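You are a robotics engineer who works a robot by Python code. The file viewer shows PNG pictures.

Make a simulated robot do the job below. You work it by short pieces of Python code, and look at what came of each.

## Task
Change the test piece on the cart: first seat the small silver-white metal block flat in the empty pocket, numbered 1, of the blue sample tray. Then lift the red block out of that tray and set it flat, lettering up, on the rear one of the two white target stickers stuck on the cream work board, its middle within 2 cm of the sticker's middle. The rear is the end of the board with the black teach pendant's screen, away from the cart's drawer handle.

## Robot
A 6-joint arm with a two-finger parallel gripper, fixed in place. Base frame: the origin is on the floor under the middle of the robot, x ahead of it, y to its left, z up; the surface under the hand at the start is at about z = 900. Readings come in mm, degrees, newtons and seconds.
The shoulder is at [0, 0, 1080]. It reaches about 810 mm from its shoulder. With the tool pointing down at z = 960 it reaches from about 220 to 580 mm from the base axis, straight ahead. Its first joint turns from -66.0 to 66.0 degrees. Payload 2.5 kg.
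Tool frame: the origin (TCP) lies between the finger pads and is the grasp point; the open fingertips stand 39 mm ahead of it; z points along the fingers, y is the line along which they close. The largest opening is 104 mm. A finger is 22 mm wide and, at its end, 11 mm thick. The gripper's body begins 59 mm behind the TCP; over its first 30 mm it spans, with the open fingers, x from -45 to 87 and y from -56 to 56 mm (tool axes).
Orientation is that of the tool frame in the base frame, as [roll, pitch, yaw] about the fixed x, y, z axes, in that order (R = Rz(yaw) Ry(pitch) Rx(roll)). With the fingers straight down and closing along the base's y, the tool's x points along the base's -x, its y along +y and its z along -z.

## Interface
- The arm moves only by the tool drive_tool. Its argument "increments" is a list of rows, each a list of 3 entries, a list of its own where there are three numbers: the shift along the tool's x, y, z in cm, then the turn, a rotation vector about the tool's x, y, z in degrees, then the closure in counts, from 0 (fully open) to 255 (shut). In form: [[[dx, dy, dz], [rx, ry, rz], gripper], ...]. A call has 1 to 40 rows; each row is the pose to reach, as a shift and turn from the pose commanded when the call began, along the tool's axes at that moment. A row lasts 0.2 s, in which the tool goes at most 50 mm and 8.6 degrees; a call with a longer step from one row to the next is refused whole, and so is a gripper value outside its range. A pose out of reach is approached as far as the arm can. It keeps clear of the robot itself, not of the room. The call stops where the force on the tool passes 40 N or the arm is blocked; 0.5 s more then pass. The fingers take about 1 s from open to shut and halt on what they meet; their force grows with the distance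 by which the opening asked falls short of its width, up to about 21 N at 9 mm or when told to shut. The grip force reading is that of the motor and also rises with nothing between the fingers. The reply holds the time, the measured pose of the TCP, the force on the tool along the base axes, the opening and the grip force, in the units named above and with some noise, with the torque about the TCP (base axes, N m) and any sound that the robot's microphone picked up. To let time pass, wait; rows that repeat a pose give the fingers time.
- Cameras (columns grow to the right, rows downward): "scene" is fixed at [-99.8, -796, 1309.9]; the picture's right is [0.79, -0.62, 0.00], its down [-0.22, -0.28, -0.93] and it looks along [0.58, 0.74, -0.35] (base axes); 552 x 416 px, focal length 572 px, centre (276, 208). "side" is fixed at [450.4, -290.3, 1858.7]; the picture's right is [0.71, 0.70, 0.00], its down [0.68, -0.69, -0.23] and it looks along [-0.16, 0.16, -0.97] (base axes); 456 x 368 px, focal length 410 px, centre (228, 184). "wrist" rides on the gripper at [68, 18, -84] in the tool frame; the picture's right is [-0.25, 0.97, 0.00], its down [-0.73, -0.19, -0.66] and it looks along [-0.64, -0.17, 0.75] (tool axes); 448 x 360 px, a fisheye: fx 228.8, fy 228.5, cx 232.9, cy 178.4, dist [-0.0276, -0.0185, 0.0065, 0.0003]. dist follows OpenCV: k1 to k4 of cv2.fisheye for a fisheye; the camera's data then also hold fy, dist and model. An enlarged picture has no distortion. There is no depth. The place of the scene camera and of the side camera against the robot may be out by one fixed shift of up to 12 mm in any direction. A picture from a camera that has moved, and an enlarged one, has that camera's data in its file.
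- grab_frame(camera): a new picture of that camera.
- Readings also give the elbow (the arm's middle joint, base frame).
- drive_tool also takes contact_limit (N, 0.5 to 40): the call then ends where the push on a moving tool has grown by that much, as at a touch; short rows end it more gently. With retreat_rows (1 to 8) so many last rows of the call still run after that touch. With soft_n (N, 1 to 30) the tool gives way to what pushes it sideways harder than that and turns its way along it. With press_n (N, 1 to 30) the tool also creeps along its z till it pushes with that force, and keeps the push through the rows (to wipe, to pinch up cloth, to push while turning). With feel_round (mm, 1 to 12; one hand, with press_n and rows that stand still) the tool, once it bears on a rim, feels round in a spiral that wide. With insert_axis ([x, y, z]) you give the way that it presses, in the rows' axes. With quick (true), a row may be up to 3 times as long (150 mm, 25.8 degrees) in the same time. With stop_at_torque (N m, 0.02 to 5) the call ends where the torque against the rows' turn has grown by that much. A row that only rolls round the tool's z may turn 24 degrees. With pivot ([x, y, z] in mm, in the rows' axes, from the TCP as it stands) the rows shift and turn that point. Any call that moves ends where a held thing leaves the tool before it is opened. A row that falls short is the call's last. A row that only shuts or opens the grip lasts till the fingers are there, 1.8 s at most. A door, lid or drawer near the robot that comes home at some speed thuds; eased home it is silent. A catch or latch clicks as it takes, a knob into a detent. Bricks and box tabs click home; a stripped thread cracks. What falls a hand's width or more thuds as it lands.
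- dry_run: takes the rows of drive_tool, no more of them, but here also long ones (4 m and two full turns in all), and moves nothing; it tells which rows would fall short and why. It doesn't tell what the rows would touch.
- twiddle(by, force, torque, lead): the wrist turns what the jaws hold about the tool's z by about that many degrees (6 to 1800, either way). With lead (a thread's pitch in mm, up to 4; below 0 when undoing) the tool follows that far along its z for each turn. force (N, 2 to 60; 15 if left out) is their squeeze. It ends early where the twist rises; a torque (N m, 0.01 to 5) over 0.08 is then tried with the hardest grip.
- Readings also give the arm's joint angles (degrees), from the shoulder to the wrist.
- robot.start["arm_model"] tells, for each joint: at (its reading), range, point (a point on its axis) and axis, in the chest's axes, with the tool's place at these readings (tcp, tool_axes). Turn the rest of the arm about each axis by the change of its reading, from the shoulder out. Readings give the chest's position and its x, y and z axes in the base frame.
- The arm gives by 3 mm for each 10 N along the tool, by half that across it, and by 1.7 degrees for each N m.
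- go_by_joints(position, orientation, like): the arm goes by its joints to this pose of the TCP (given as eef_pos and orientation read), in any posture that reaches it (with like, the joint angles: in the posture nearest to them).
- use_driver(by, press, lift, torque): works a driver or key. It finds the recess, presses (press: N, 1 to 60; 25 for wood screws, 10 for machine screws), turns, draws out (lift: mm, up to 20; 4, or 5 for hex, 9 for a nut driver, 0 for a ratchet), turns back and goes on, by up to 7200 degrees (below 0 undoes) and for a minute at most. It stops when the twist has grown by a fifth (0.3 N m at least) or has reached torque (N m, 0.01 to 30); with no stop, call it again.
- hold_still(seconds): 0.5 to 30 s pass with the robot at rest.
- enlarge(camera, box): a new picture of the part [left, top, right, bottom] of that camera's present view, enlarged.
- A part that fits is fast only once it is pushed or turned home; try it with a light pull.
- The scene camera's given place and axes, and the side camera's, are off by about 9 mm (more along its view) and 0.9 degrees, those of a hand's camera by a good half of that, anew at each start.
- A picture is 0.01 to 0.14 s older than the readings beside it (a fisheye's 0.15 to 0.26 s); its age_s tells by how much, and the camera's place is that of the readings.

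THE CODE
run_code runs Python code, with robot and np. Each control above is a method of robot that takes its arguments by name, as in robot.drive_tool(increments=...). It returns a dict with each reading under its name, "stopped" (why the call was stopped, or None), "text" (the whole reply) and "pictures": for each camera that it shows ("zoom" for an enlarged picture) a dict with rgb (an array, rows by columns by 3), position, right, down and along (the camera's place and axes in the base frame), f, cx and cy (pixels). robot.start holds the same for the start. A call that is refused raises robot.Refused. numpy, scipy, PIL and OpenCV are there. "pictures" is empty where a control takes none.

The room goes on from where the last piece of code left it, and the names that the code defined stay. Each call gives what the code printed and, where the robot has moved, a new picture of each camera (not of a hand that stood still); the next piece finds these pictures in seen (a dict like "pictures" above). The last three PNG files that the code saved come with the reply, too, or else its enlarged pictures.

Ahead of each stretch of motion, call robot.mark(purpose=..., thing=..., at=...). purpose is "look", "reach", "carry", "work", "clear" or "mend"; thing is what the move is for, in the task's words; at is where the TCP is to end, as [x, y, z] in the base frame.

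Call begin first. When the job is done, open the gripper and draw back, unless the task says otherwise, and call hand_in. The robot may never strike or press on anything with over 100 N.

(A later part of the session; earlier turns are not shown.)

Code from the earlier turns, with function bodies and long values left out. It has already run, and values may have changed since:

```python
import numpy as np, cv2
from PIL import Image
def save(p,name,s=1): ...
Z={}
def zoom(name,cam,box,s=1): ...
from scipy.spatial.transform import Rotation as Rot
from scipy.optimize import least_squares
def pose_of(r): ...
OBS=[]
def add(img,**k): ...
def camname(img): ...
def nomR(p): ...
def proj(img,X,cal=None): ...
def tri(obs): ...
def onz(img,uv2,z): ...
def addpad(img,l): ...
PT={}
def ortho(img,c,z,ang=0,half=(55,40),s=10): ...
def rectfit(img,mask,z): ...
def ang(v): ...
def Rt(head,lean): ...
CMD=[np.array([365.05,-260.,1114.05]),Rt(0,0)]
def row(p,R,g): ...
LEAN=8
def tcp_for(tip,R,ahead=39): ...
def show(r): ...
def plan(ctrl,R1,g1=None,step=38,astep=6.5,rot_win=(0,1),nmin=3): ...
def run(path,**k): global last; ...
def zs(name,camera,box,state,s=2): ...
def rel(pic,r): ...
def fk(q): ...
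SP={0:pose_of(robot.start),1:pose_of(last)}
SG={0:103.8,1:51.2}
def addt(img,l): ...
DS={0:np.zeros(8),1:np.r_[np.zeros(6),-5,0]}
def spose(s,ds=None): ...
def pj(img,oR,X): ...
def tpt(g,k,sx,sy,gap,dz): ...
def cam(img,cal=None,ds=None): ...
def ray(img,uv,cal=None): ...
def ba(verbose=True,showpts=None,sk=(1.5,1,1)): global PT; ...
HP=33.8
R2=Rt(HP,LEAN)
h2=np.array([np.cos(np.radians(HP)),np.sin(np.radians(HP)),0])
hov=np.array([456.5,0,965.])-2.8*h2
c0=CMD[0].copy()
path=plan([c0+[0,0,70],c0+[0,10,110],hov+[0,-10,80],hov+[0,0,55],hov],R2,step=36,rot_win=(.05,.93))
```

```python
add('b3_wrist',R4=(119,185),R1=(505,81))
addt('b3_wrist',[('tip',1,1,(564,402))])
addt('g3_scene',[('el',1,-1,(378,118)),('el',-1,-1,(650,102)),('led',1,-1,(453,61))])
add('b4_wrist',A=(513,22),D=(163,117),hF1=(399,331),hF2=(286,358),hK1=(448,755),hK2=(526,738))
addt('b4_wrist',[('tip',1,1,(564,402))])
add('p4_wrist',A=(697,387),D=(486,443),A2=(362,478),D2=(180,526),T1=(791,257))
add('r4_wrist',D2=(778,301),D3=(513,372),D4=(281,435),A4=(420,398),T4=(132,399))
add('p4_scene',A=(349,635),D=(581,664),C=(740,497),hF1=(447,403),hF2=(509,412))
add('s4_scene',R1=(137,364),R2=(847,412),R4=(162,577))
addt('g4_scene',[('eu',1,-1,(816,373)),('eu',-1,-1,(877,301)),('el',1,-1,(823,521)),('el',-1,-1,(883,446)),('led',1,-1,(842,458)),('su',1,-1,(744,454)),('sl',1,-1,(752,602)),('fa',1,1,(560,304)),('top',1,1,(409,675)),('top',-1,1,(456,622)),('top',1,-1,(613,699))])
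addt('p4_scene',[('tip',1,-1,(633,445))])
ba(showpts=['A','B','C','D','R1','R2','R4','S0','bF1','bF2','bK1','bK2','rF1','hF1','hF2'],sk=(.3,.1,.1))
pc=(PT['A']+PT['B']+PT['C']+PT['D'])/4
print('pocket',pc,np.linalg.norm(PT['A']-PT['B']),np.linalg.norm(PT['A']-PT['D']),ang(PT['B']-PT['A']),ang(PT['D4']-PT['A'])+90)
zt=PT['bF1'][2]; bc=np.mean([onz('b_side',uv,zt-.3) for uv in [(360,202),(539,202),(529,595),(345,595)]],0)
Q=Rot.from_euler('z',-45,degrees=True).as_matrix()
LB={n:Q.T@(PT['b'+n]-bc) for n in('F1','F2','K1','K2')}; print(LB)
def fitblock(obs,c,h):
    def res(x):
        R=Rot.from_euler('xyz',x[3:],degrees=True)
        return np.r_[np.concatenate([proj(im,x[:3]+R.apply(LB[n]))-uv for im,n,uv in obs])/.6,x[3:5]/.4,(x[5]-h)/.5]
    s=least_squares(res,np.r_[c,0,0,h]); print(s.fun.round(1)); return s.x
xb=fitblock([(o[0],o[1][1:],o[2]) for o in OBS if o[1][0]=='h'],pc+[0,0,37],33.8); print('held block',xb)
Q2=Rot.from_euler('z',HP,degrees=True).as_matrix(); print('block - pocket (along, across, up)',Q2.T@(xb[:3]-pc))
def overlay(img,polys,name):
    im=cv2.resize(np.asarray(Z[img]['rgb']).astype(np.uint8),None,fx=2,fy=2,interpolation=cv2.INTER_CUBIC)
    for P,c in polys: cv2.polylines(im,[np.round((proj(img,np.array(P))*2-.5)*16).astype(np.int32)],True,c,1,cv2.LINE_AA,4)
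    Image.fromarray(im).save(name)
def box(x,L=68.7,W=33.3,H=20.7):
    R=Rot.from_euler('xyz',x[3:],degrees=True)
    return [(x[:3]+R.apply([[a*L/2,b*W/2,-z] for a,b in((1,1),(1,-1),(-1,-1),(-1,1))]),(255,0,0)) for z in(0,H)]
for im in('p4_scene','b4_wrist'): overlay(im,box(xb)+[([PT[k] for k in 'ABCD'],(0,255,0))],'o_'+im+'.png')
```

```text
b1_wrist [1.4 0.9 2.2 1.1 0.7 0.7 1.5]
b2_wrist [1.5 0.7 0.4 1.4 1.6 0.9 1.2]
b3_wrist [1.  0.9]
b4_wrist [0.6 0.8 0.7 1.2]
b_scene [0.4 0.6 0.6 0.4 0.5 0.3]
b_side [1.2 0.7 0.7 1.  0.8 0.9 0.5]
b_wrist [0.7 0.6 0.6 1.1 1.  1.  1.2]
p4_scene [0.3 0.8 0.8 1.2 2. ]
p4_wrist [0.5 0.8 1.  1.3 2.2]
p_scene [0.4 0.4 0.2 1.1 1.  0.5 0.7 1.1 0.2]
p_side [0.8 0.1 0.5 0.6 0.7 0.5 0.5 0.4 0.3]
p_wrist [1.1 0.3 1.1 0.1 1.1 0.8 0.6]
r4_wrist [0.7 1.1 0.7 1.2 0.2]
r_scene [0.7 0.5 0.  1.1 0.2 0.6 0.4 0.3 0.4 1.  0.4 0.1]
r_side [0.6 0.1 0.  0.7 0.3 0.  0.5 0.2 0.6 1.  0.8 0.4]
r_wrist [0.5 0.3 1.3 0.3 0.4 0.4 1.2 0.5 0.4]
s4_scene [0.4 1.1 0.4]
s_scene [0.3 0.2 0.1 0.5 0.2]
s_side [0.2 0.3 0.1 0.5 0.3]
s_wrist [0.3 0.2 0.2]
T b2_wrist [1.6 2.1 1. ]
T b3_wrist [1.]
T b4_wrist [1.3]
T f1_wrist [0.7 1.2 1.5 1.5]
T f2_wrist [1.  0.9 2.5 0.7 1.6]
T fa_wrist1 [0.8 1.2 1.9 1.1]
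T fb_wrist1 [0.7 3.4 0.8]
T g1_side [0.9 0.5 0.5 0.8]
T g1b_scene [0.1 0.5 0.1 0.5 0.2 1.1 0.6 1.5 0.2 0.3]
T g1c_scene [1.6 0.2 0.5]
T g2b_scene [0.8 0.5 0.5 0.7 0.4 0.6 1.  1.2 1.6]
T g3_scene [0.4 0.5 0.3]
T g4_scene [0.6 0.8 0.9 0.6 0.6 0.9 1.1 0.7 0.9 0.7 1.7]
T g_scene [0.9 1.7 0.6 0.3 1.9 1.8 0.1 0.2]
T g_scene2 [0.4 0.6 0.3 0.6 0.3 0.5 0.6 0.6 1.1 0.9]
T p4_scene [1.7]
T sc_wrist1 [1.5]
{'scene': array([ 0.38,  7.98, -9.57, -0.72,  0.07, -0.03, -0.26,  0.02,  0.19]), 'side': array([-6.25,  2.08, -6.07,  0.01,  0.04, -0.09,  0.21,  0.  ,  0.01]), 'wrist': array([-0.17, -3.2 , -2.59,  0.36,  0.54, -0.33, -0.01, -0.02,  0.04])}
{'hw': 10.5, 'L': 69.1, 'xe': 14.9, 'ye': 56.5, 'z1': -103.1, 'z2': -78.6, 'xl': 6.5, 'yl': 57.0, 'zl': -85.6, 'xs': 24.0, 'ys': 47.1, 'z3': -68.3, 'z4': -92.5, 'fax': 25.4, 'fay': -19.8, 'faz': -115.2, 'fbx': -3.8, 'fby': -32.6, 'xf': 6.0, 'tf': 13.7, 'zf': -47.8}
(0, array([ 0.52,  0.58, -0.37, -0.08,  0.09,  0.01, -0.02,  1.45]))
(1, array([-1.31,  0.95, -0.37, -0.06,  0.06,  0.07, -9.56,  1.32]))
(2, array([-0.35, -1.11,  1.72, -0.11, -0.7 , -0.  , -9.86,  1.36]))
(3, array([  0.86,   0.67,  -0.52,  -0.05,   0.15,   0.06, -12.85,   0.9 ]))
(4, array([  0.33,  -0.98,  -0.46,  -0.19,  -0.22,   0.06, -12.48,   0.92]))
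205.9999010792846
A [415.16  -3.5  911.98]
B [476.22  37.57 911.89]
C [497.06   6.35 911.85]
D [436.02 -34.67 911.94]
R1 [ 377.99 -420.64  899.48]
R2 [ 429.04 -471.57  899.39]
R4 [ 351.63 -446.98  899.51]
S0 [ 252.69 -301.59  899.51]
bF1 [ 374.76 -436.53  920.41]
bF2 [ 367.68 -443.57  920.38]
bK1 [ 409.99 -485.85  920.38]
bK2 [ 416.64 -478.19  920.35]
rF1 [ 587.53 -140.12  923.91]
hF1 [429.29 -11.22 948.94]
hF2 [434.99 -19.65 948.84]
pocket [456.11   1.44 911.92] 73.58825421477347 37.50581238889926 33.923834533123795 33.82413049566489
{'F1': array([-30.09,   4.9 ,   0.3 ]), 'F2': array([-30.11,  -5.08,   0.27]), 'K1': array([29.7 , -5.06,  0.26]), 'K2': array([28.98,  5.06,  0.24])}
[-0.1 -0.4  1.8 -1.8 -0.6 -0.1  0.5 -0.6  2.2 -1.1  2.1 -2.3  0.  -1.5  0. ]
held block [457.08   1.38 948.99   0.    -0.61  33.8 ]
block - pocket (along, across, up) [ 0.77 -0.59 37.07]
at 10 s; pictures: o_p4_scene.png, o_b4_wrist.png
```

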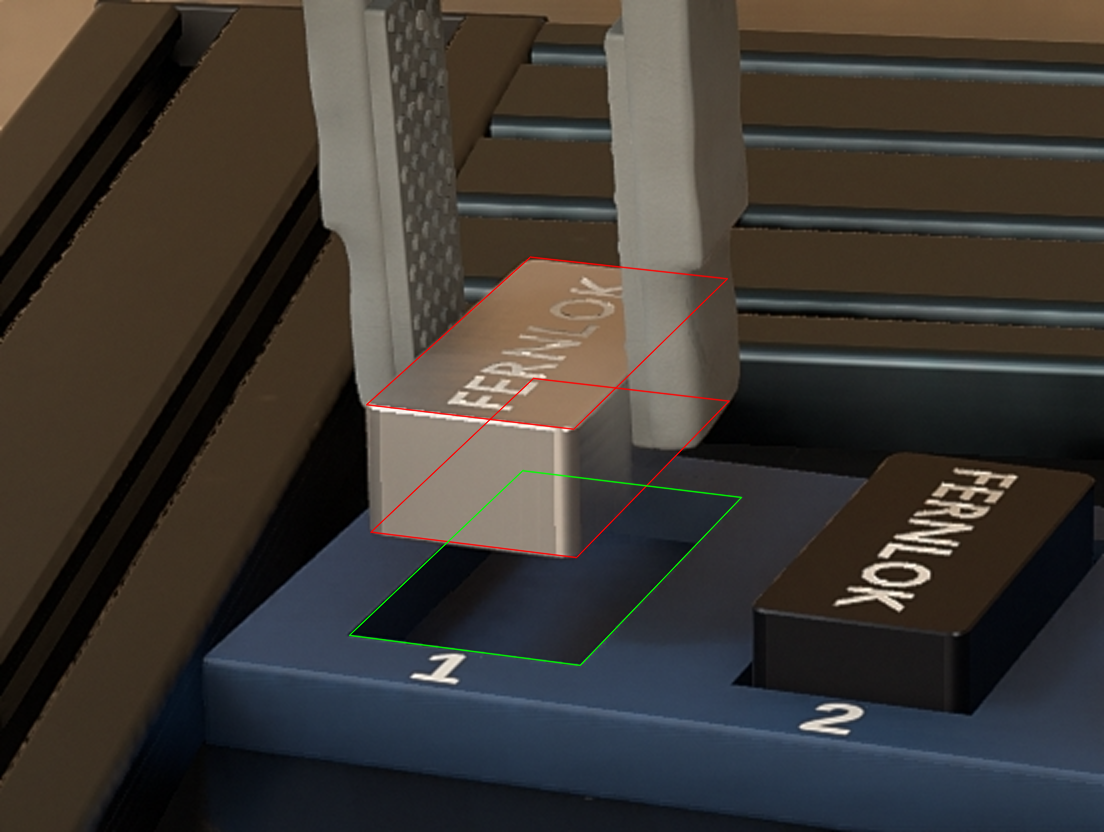

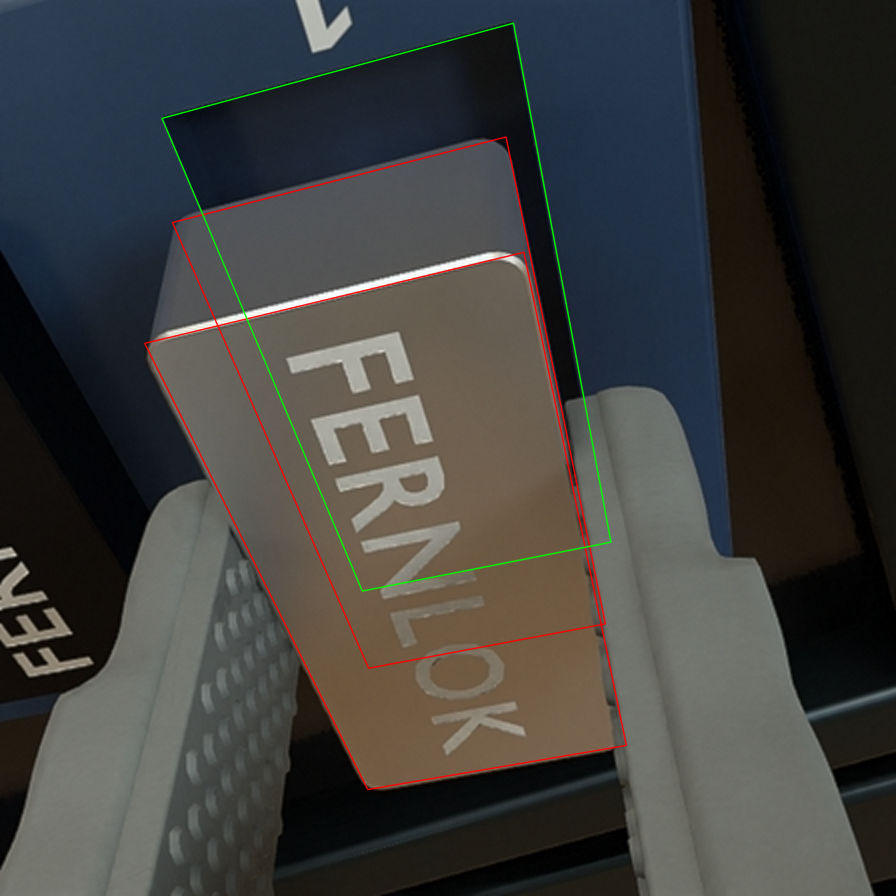

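```python
t=CMD[0]+Q2@np.array([-.7,.5,-14.])
robot.mark(purpose='carry',thing='silver-white metal block into pocket 1',at=[float(v) for v in t-[0,0,11.3]])
r=run(plan([t],R2,step=7))
SP[5]=pose_of(last); SG[5]=last['finger_gap']; DS[5]=DS[4].copy()
zs('p5_scene','scene',[200,165,292,235],5)
zs('b5_wrist','wrist',[160,70,310,220],5)
x5=xb.copy(); x5[:3]=pc+[0,0,23.07]
for im in('p5_scene','b5_wrist'): overlay(im,box(x5)+[([PT[k] for k in 'ABCD'],(0,255,0))],'o_'+im+'.png')
```

```text
clock: 10.6
eef_pos: [452.8, -0.7, 951.3]
orientation: [180.0, 8.1, -146.2]
force: [-0.2, -0.7, -1.6]
ft_torque: [-0.03, -0.03, -0.01]
finger_gap: 33.7
gripper_force: 20.9
joint angles: [2.3, 36.4, 0.0, 98.4, -3.9, 45.2, -53.7]
elbow: [218.3, -9.1, 1328.8]
joints allow a turn about the tool's z of: [220.0, -120.0]
chest position: [-0.0, -0.1, 1079.0]
chest axes: [[1.0, 0.0, 0.0], [0.0, 1.0, 0.0], [0.0, 0.0, 1.0]]
cmd [453.31  -1.53 951.  ] [-180.     8.  -146.2]
p5_scene [ -99.8 -796.  1309.9] 3396.2 None
b5_wrist [ 377.1  -30.2 1025.4] 597.3 None
at 11 s; pictures: scene, wrist, side, b5_wrist.png, o_p5_scene.png, o_b5_wrist.png
```

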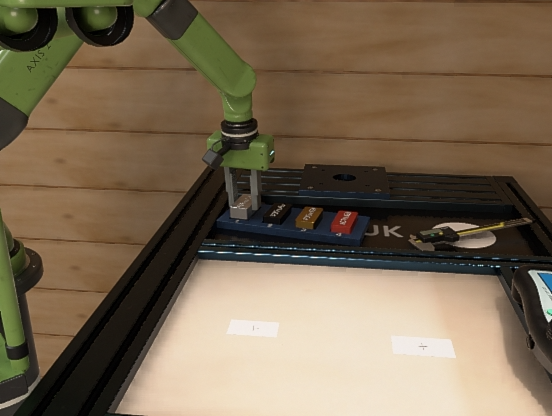

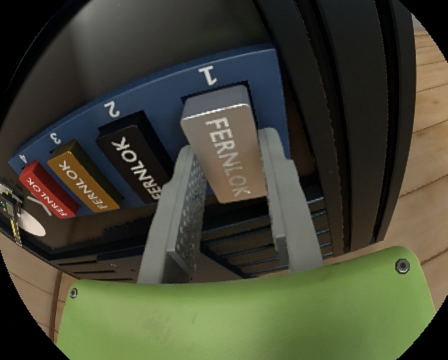

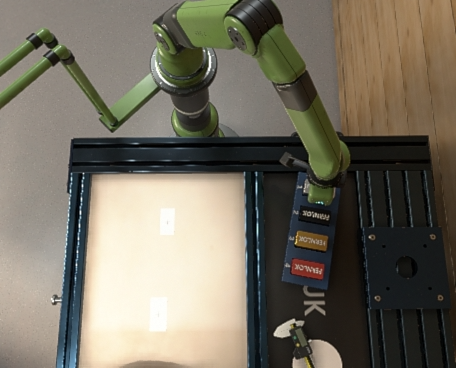

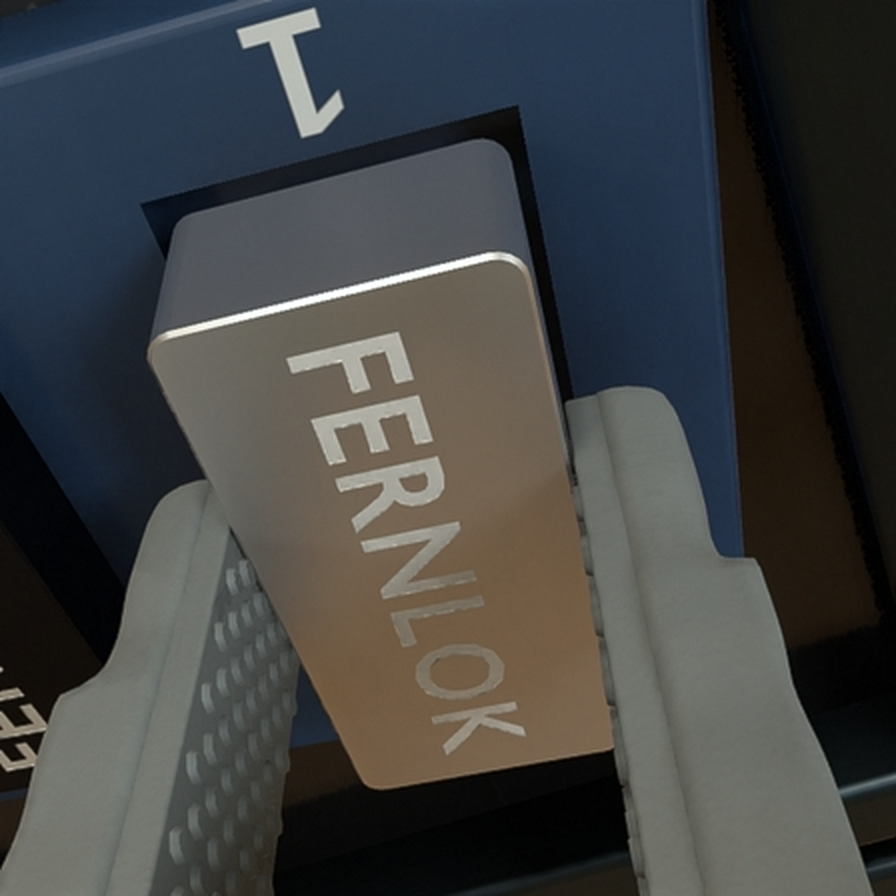

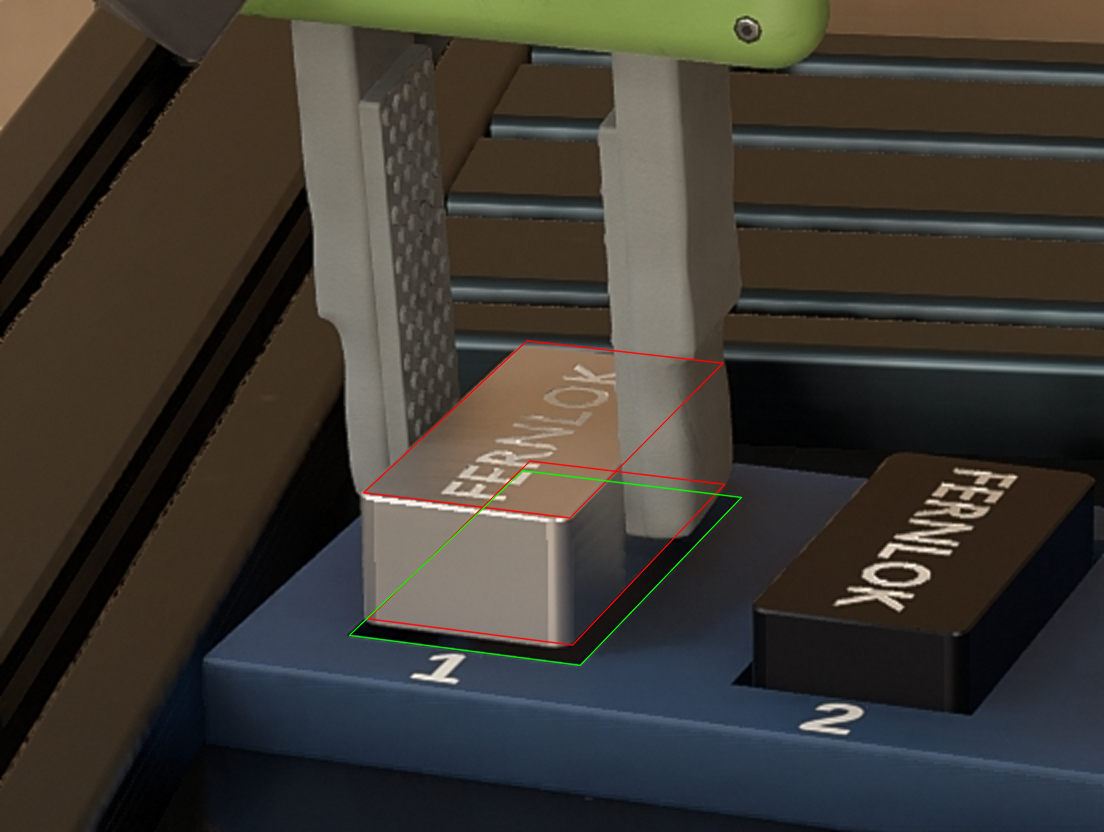

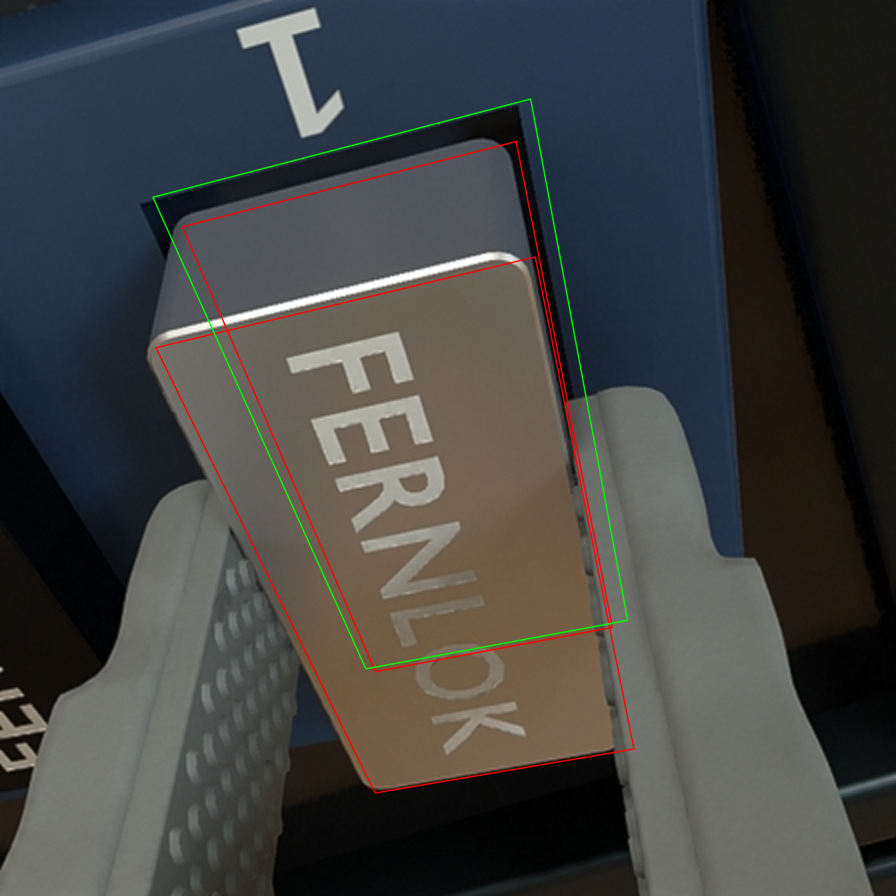

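```python
c0=CMD[0].copy()
r=run([(c0+Q2@np.array([.4,0,-d]),R2,255) for d in (2.5,5.5,8,9.7,11,12,13,14)],contact_limit=3.5)
SP[6]=pose_of(last); SG[6]=last['finger_gap']; DS[6]=DS[4].copy()
zs('p6_scene','scene',[200,165,292,235],6)
zs('b6_wrist','wrist',[160,70,310,220],6)
x6=xb.copy(); x6[:3]=pc+[0,0,11.7]; x6[3:5]=0
overlay('p6_scene',box(x6)[:1]+[([PT[k] for k in 'ABCD'],(0,255,0))],'o.png')
```

```text
clock: 12.7
eef_pos: [454.1, -1.7, 941.3]
orientation: [180.0, 8.1, -146.2]
force: [0.0, 0.4, 0.3]
ft_torque: [-0.07, 0.0, 0.01]
finger_gap: 33.7
gripper_force: 20.9
joint angles: [2.4, 37.8, 0.0, 98.6, -3.3, 43.5, -53.6]
elbow: [225.9, -8.0, 1322.8]
joints allow a turn about the tool's z of: [220.0, -120.0]
chest position: [-0.0, -0.1, 1079.0]
chest axes: [[1.0, 0.0, 0.0], [0.0, 1.0, 0.0], [0.0, 0.0, 1.0]]
stopped in row 8: the force on the tool changed by as much as was asked; the commanded pose now lies on the row's line, as far along as the tool got
cmd [454.1  -1.7 941.3] [ 180.     8.1 -146.2]
p6_scene [ -99.8 -796.  1309.9] 3396.2 None
b6_wrist [ 378.6  -30.7 1013.7] 597.3 None
at 13 s; pictures: scene, wrist, side, p6_scene.png, b6_wrist.png, o.png
```

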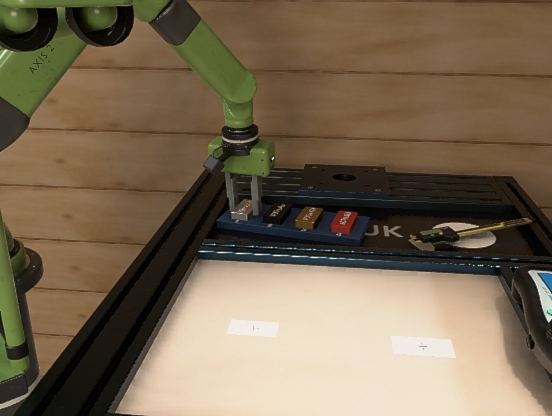

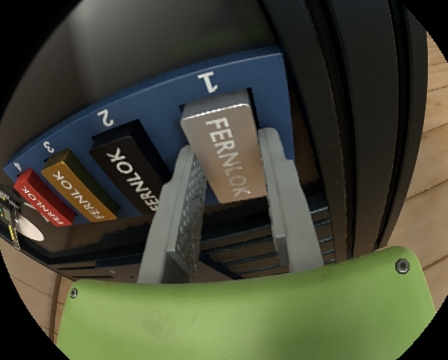

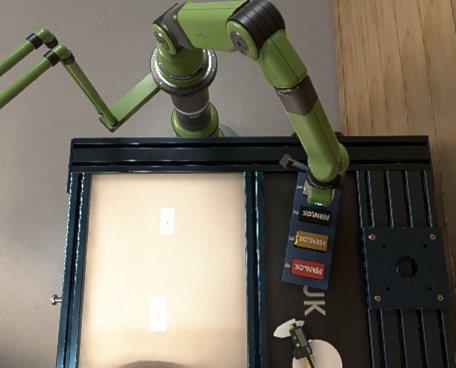

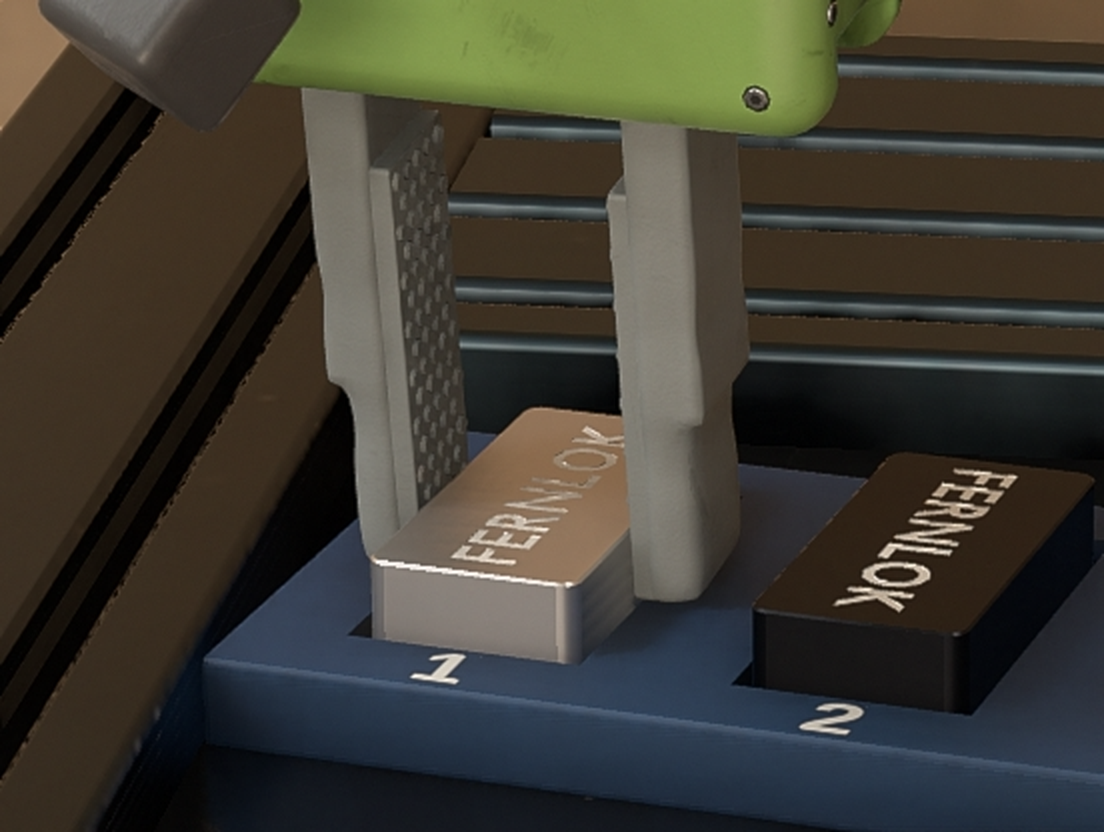

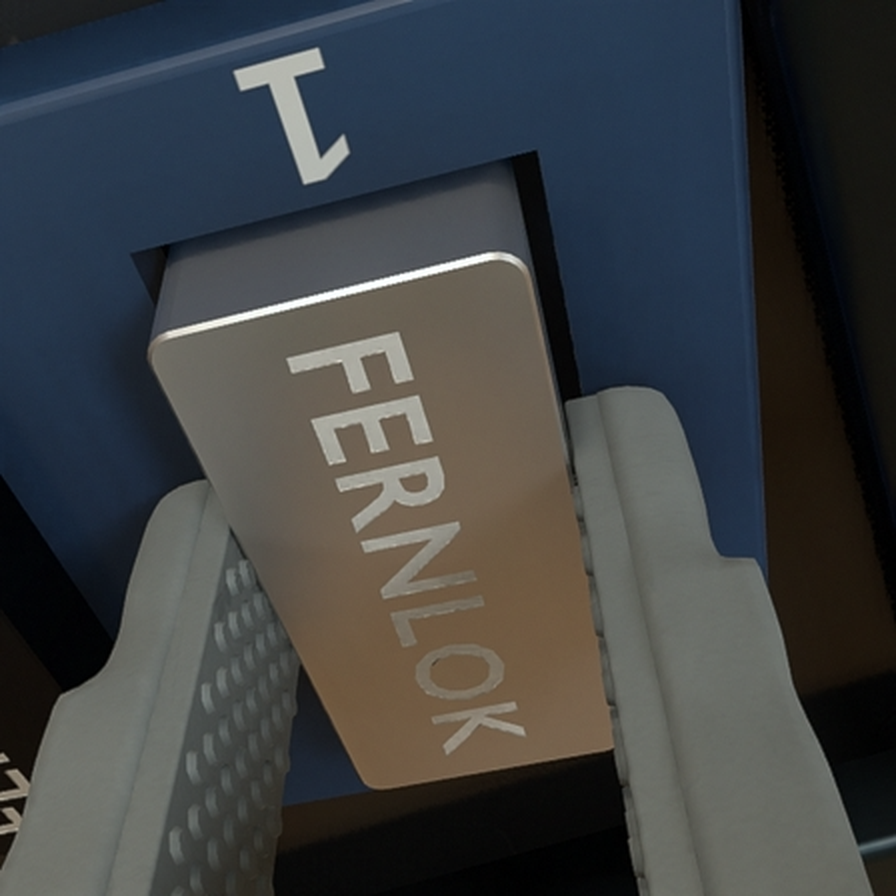

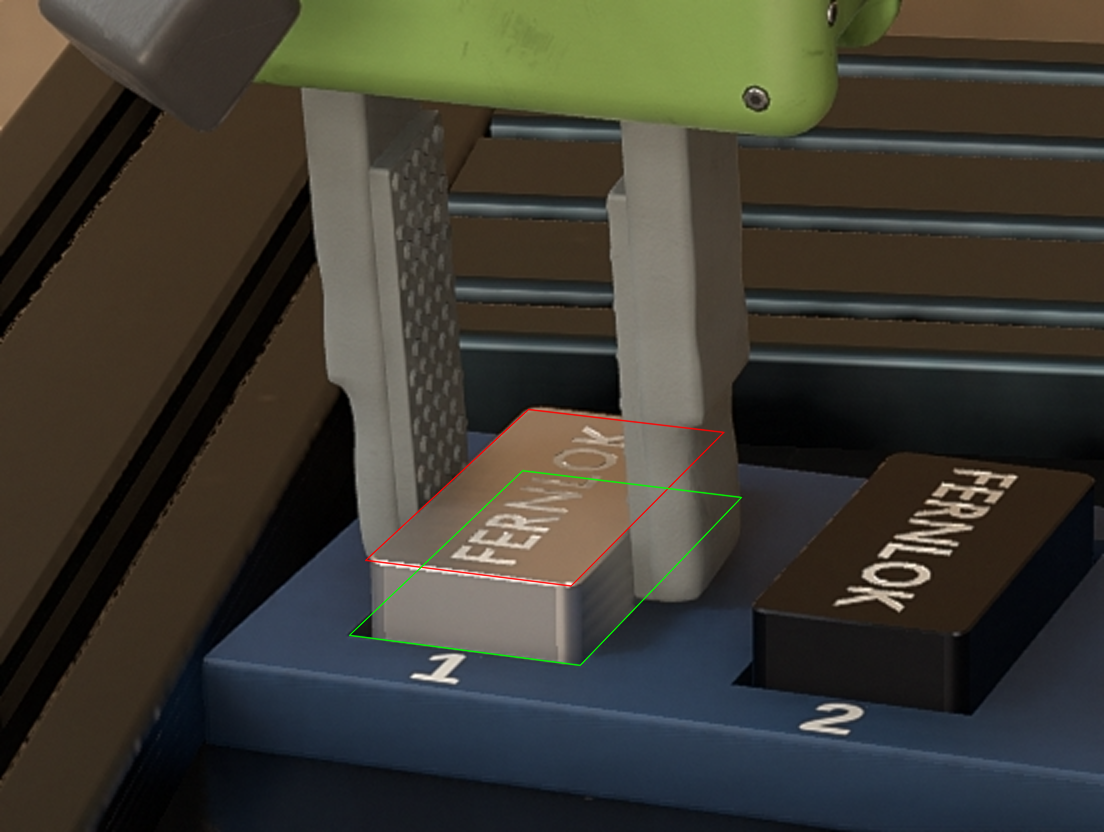

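```python
CMD[:]=[np.array([453.64,-1.31,940.]),R2]
c0=CMD[0].copy()
robot.mark(purpose='clear',thing='silver-white metal block',at=[float(v) for v in c0+[0,0,28]])
r=run([(c0,R2,162),(c0+[0,0,3],R2,162),(c0+[0,0,11],R2,152),(c0+[0,0,22],R2,142),(c0+[0,0,28],R2,142)])
zr=PT['rF1'][2]-.3
rcs=np.array([onz('r_side',uv,zr) for uv in [(309,315),(675,380),(650,565),(283,498)]]); rc=rcs.mean(0)
print(rcs,rc,ang(rcs[1]-rcs[0]),ang(rcs[2]-rcs[3]),ang(PT['rF2']-PT['rK1']),ang(PT['rF1']-PT['rK2']))
xr=fitblock([(o[0],o[1][1:],o[2]) for o in OBS if o[1] in('rF1','rF2','rK1','rK2')],rc,214); print(xr)
SP[7]=pose_of(last); SG[7]=last['finger_gap']; DS[7]=np.r_[np.zeros(6),-10.5,1]
zs('p7_scene','scene',[200,165,292,235],7)
```

```text
clock: 14.3
eef_pos: [453.7, -1.6, 968.8]
orientation: [-179.9, 8.1, -146.2]
force: [-0.8, 0.9, 0.0]
ft_torque: [0.04, 0.03, 0.01]
finger_gap: 46.5
gripper_force: 0.1
joint angles: [2.3, 34.7, 0.0, 97.3, -5.5, 48.6, -54.0]
elbow: [209.0, -10.3, 1337.8]
joints allow a turn about the tool's z of: [220.0, -120.0]
chest position: [-0.0, -0.1, 1079.0]
chest axes: [[1.0, 0.0, 0.0], [0.0, 1.0, 0.0], [0.0, 0.0, 1.0]]
cmd [453.64  -1.31 968.  ] [-180.     8.  -146.2]
[[ 521.06 -158.63  923.61]
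 [ 578.64 -118.81  923.61]
 [ 598.   -147.7   923.61]
 [ 540.58 -187.13  923.61]] [ 559.57 -153.07  923.61] 34.6654158296047 34.474757076384655 34.12468098522354 34.29220736445584
[ 0.8  0.5 -1.4 -1.5 -0.4 -0.6  0.3  0.1  1.8  1.6  0.9  0.3 -0.5 -1.8 -0.5  0.5  0.5  0.5 -1.5 -2.  -1.  -0.7  0.2  0.8  0.3 -0.2  0.3]
[ 559.62 -153.01  923.7     0.11   -0.06  214.14]
p7_scene [ -99.8 -796.  1309.9] 3396.2 None
at 14 s; pictures: scene, wrist, side, p7_scene.png
```

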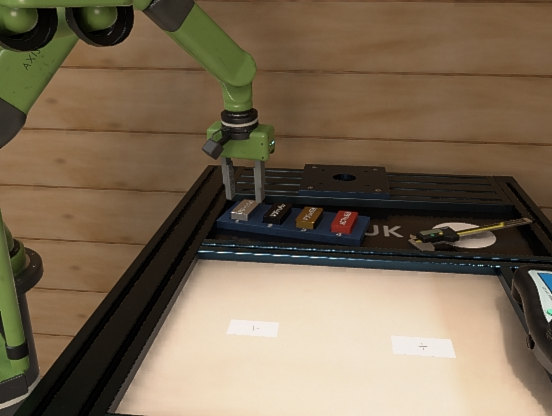

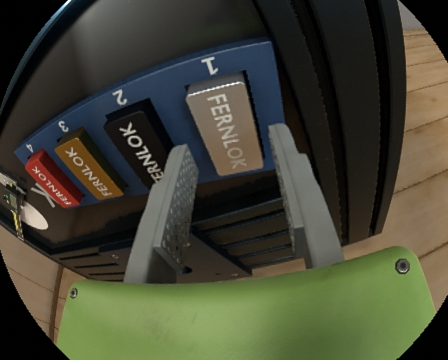

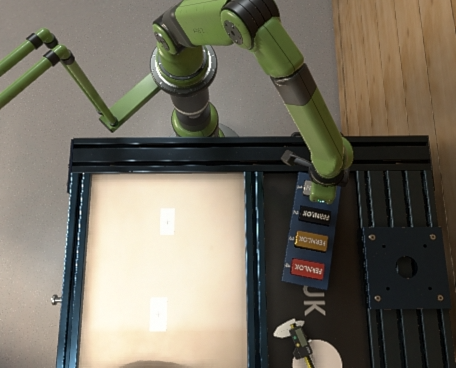

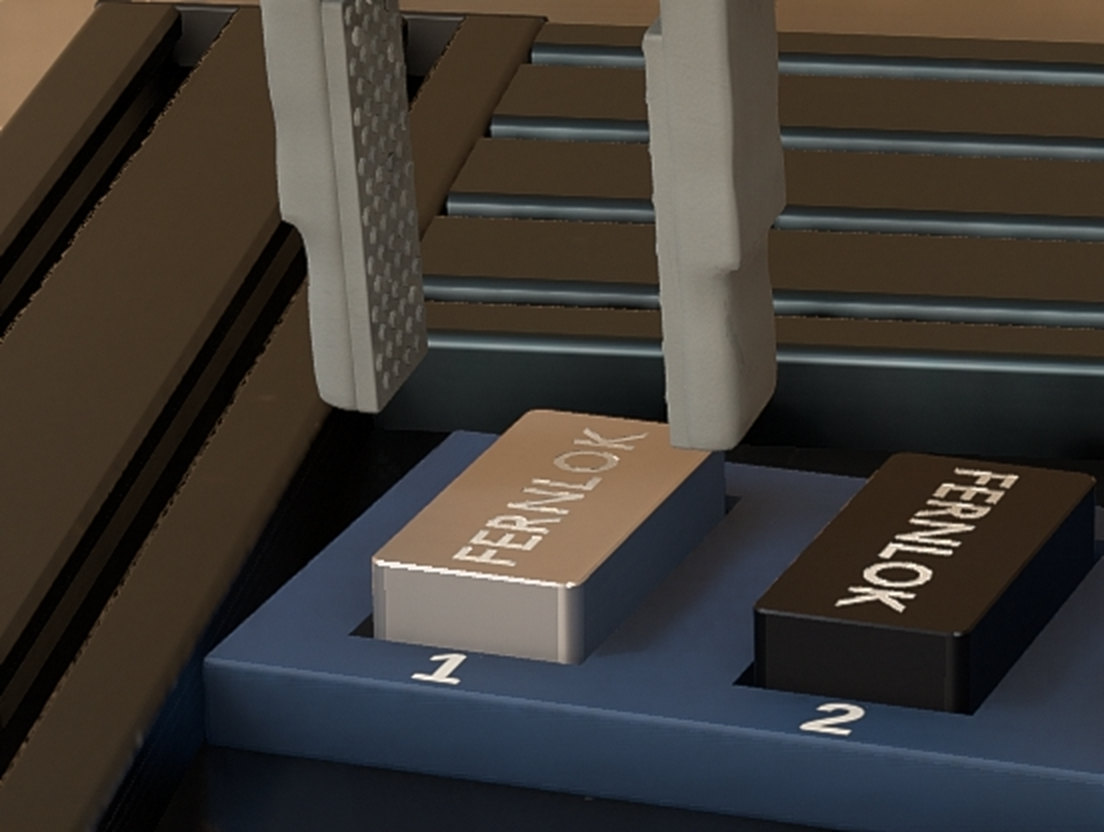

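```python
R3=Rt(34.3,LEAN); gr=np.array([556.8,-155.0,944.5]); c0=CMD[0].copy()
path=plan([c0+[25,-37,12],gr+[0,0,42],gr+[0,0,32],gr+[0,0,22],gr],R3,step=27)
print(len(path),[(q[0]-gr).round(1) for q in path],robot.dry_run(increments=[row(*q) for q in path])['text'])
assert all(np.linalg.norm((q[0]-gr)[:2])<2.5 for q in path if q[0][2]<958)
robot.mark(purpose='reach',thing='red block',at=[float(v) for v in gr])
r=run(path)
SP[8]=pose_of(last); SG[8]=last['finger_gap']; DS[8]=np.r_[np.zeros(6),-10.5,1]
zs('r8_scene','scene',[295,165,405,248],8)
zs('r8_wrist','wrist',[160,60,310,210],8)
```

```text
11 [array([-100.8,  150.2,   24.5]), array([-93.7, 139.7,  27. ]), array([-81.9, 122.1,  29.9]), array([-67.3, 100.3,  32.4]), array([-52.6,  78.5,  34.1]), array([-37.9,  56.6,  34.8]), array([-23.2,  34.7,  34.2]), array([-8.8, 13.1, 30.4]), array([-0.4,  0.6, 17. ]), array([-0. ,  0. ,  4.2]), array([0., 0., 0.])] every row is in reach
clock: 16.8
eef_pos: [557.0, -153.8, 944.0]
orientation: [-179.8, 8.1, -145.6]
force: [-0.4, 0.2, 0.0]
ft_torque: [-0.02, -0.01, -0.04]
finger_gap: 46.5
gripper_force: 0.1
joint angles: [17.8, 59.3, 0.0, 52.3, -13.9, 74.8, -76.0]
elbow: [282.8, -93.1, 1222.2]
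joints allow a turn about the tool's z of: [240.0, -90.0]
chest position: [-0.0, -0.1, 1079.0]
chest axes: [[1.0, 0.0, 0.0], [0.0, 1.0, 0.0], [0.0, 0.0, 1.0]]
cmd [ 556.8 -155.   944.5] [-180.     8.  -145.7]
r8_scene [ -99.8 -796.  1309.9] 2864.3 None
r8_wrist [ 481.4 -184.9 1016.6] 585.3 None
at 17 s; pictures: scene, wrist, side, r8_scene.png, r8_wrist.png
```

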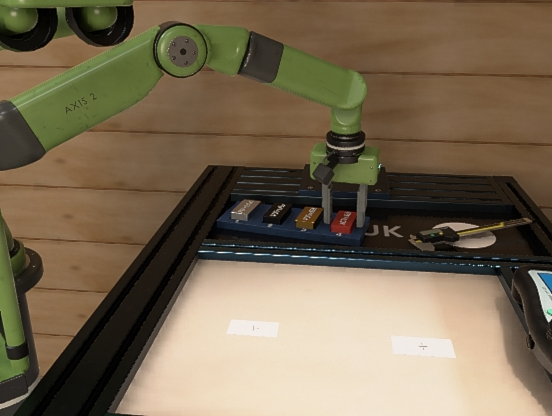

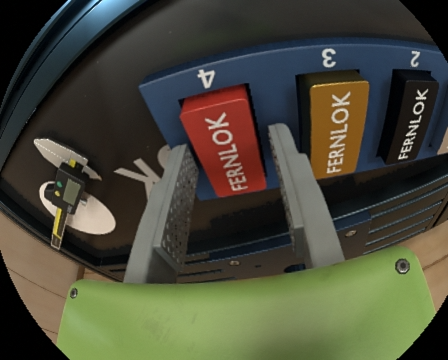

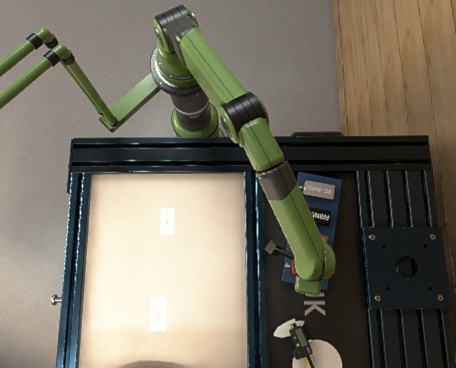

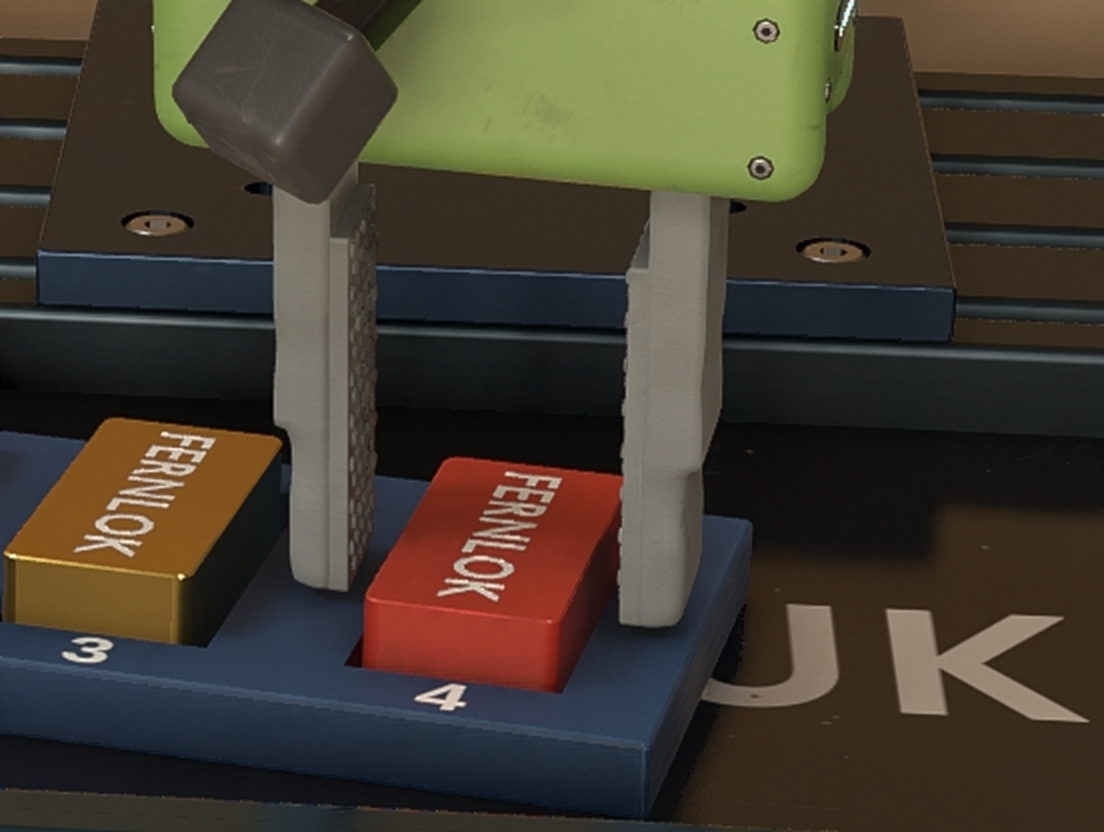

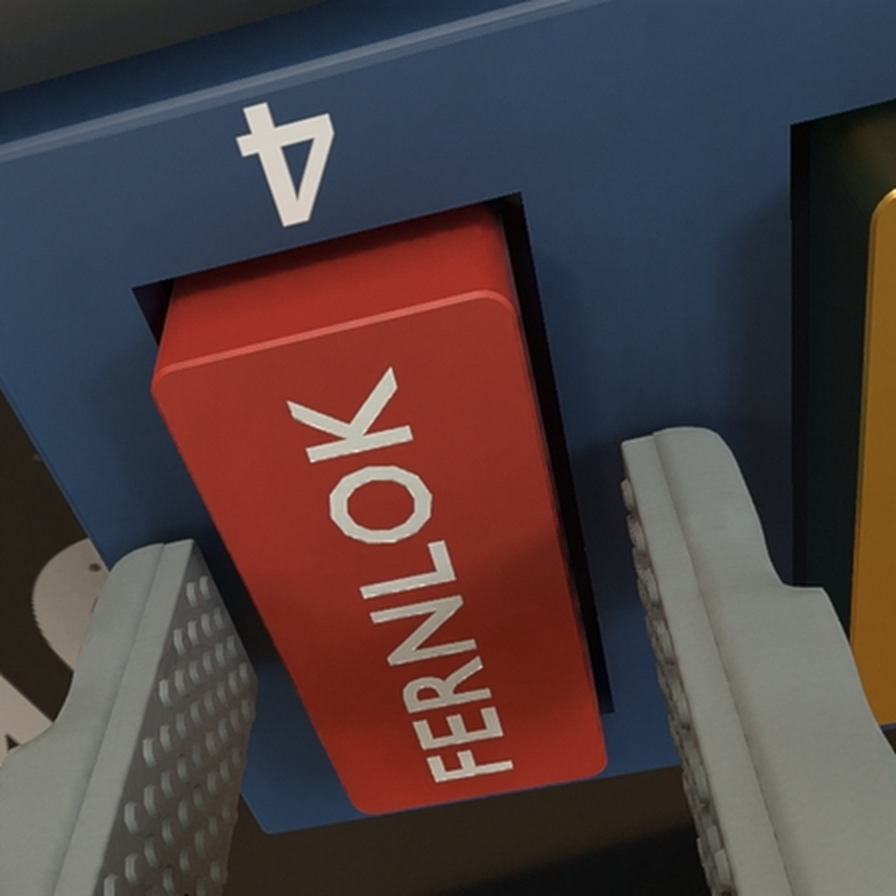

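```python
add('r8_wrist',A4=(522,192),D4=(131,289),D3=(790,125),rK1=(393,366),rK2=(286,401),rF1=(433,785),rF2=(513,770),Udot=(95,568))
addt('r8_wrist',[('tip',1,-1,(193,539)),('tip',-1,-1,(256,682)),('tip',1,1,(621,442))])
addt('r8_scene',[('su',1,-1,(766,31)),('sl',1,-1,(761,168)),('tip',1,1,(348,591)),('top',1,1,(349,238)),('tip',1,-1,(620,623)),('top',1,-1,(629,268))])
ba(False,showpts=['A4','D4','R1','R2','R4','rF1'],sk=(.3,.1,.1))
xr=fitblock([(o[0],o[1][1:],o[2]) for o in OBS if o[1] in('rF1','rF2','rK1','rK2')],rc,214); print(xr)
p,R=spose(8); print('tcp',p,'tip',p+R[:,2]*(39+DS[8][6]),'block in tool',R.T@(xr[:3]-p))
st=onz('s4_scene',(512,493),PT['R1'][2]); print('sticker',st)
```

```text
{'scene': array([ 0.36,  7.82, -9.35, -0.73,  0.07, -0.03, -0.27,  0.02,  0.19]), 'side': array([-6.19,  2.02, -6.17, -0.  ,  0.04, -0.08,  0.23,  0.01,  0.01]), 'wrist': array([-0.19, -3.16, -2.56,  0.39,  0.54, -0.33, -0.03, -0.03,  0.04])}
{'hw': 10.5, 'L': 69.1, 'xe': 14.9, 'ye': 56.5, 'z1': -103.0, 'z2': -78.6, 'xl': 6.5, 'yl': 57.0, 'zl': -85.6, 'xs': 24.0, 'ys': 47.1, 'z3': -68.3, 'z4': -92.5, 'fax': 25.4, 'fay': -19.8, 'faz': -115.2, 'fbx': -3.8, 'fby': -32.6, 'xf': 6.0, 'tf': 13.7, 'zf': -47.8}
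(0, array([ 0.65,  0.62, -0.43, -0.11,  0.09,  0.  , -0.02,  1.44]))
(1, array([-1.28,  0.95, -0.36, -0.07,  0.06,  0.06, -9.57,  1.31]))
(2, array([-0.33, -1.1 ,  1.73, -0.12, -0.7 , -0.01, -9.85,  1.35]))
(3, array([  0.87,   0.68,  -0.5 ,  -0.05,   0.15,   0.06, -12.84,   0.9 ]))
(4, array([  0.38,  -1.04,  -0.52,  -0.19,  -0.21,   0.05, -12.47,   0.93]))
(5, array([-0.,  0.,  0., -0.,  0., -0.,  0.,  0.]))
(6, array([-0.,  0.,  0.,  0.,  0., -0., -0., -0.]))
(7, array([ 0., -0., -0., -0.,  0.,  0.,  0., -0.]))
(8, array([ -0.23,  -0.01,   0.06,   0.04,  -0.01,   0.02, -10.25,   1.41]))
224.581289344084
A4 [ 518.43 -157.42  911.67]
D4 [ 539.32 -188.81  911.72]
R1 [ 378.01 -420.63  899.47]
R2 [ 429.06 -471.56  899.38]
R4 [ 351.65 -446.98  899.51]
rF1 [ 587.6  -140.29  923.83]
[-0.1  0.7 -2.3 -1.4 -0.1 -0.7  0.7  0.1  1.9  1.   0.9 -0.4 -0.6 -1.6 -0.5  0.9  1.  -0.1 -1.1 -2.6 -1.5 -0.2 -0.3  1.2 -2.3  1.9 -0.5 -0.8  2.8 -0.8 -0.3
  0.2  0.8 -0.  -0.1]
[ 559.63 -153.01  923.6     0.34   -0.01  213.93]
tcp [ 556.77 -153.81  944.06] tip [ 560.17 -151.58  915.59] block in tool [ 0.11 -0.89 20.66]
sticker [ 390.48 -459.37  899.47]
at 17 s; pictures: none, as the robot has not moved
```

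```python
c0=CMD[0].copy(); g3=c0+R3[:,1]*-0.7+np.array([0,0,-3.1])
robot.mark(purpose='reach',thing='red block',at=[float(v) for v in g3])
r=run([(c0+(g3-c0)*.4,R3,158),(g3,R3,168),(g3,R3,255)])
SP[9]=pose_of(last); SG[9]=last['finger_gap']; DS[9]=np.r_[np.zeros(6),-12.5,1]
zs('r9_scene','scene',[295,165,405,248],9)
zs('r9_wrist','wrist',[160,70,310,220],9)
```

```text
clock: 17.7
eef_pos: [556.8, -154.9, 943.1]
orientation: [-179.9, 8.1, -145.6]
force: [0.7, -0.4, 0.6]
ft_torque: [0.01, 0.0, 0.02]
finger_gap: 33.9
gripper_force: 21.3
joint angles: [17.8, 59.6, 0.0, 52.2, -13.8, 74.6, -75.9]
elbow: [281.9, -92.2, 1222.9]
joints allow a turn about the tool's z of: [240.0, -90.0]
chest position: [-0.0, -0.1, 1079.0]
chest axes: [[1.0, 0.0, 0.0], [0.0, 1.0, 0.0], [0.0, 0.0, 1.0]]
cmd [ 557.19 -155.58  941.4 ] [-180.     8.  -145.7]
r9_scene [ -99.8 -796.  1309.9] 2864.3 None
r9_wrist [ 483.  -184.9 1015.6] 597.3 None
at 18 s; pictures: scene, wrist, side, r9_scene.png, r9_wrist.png
```

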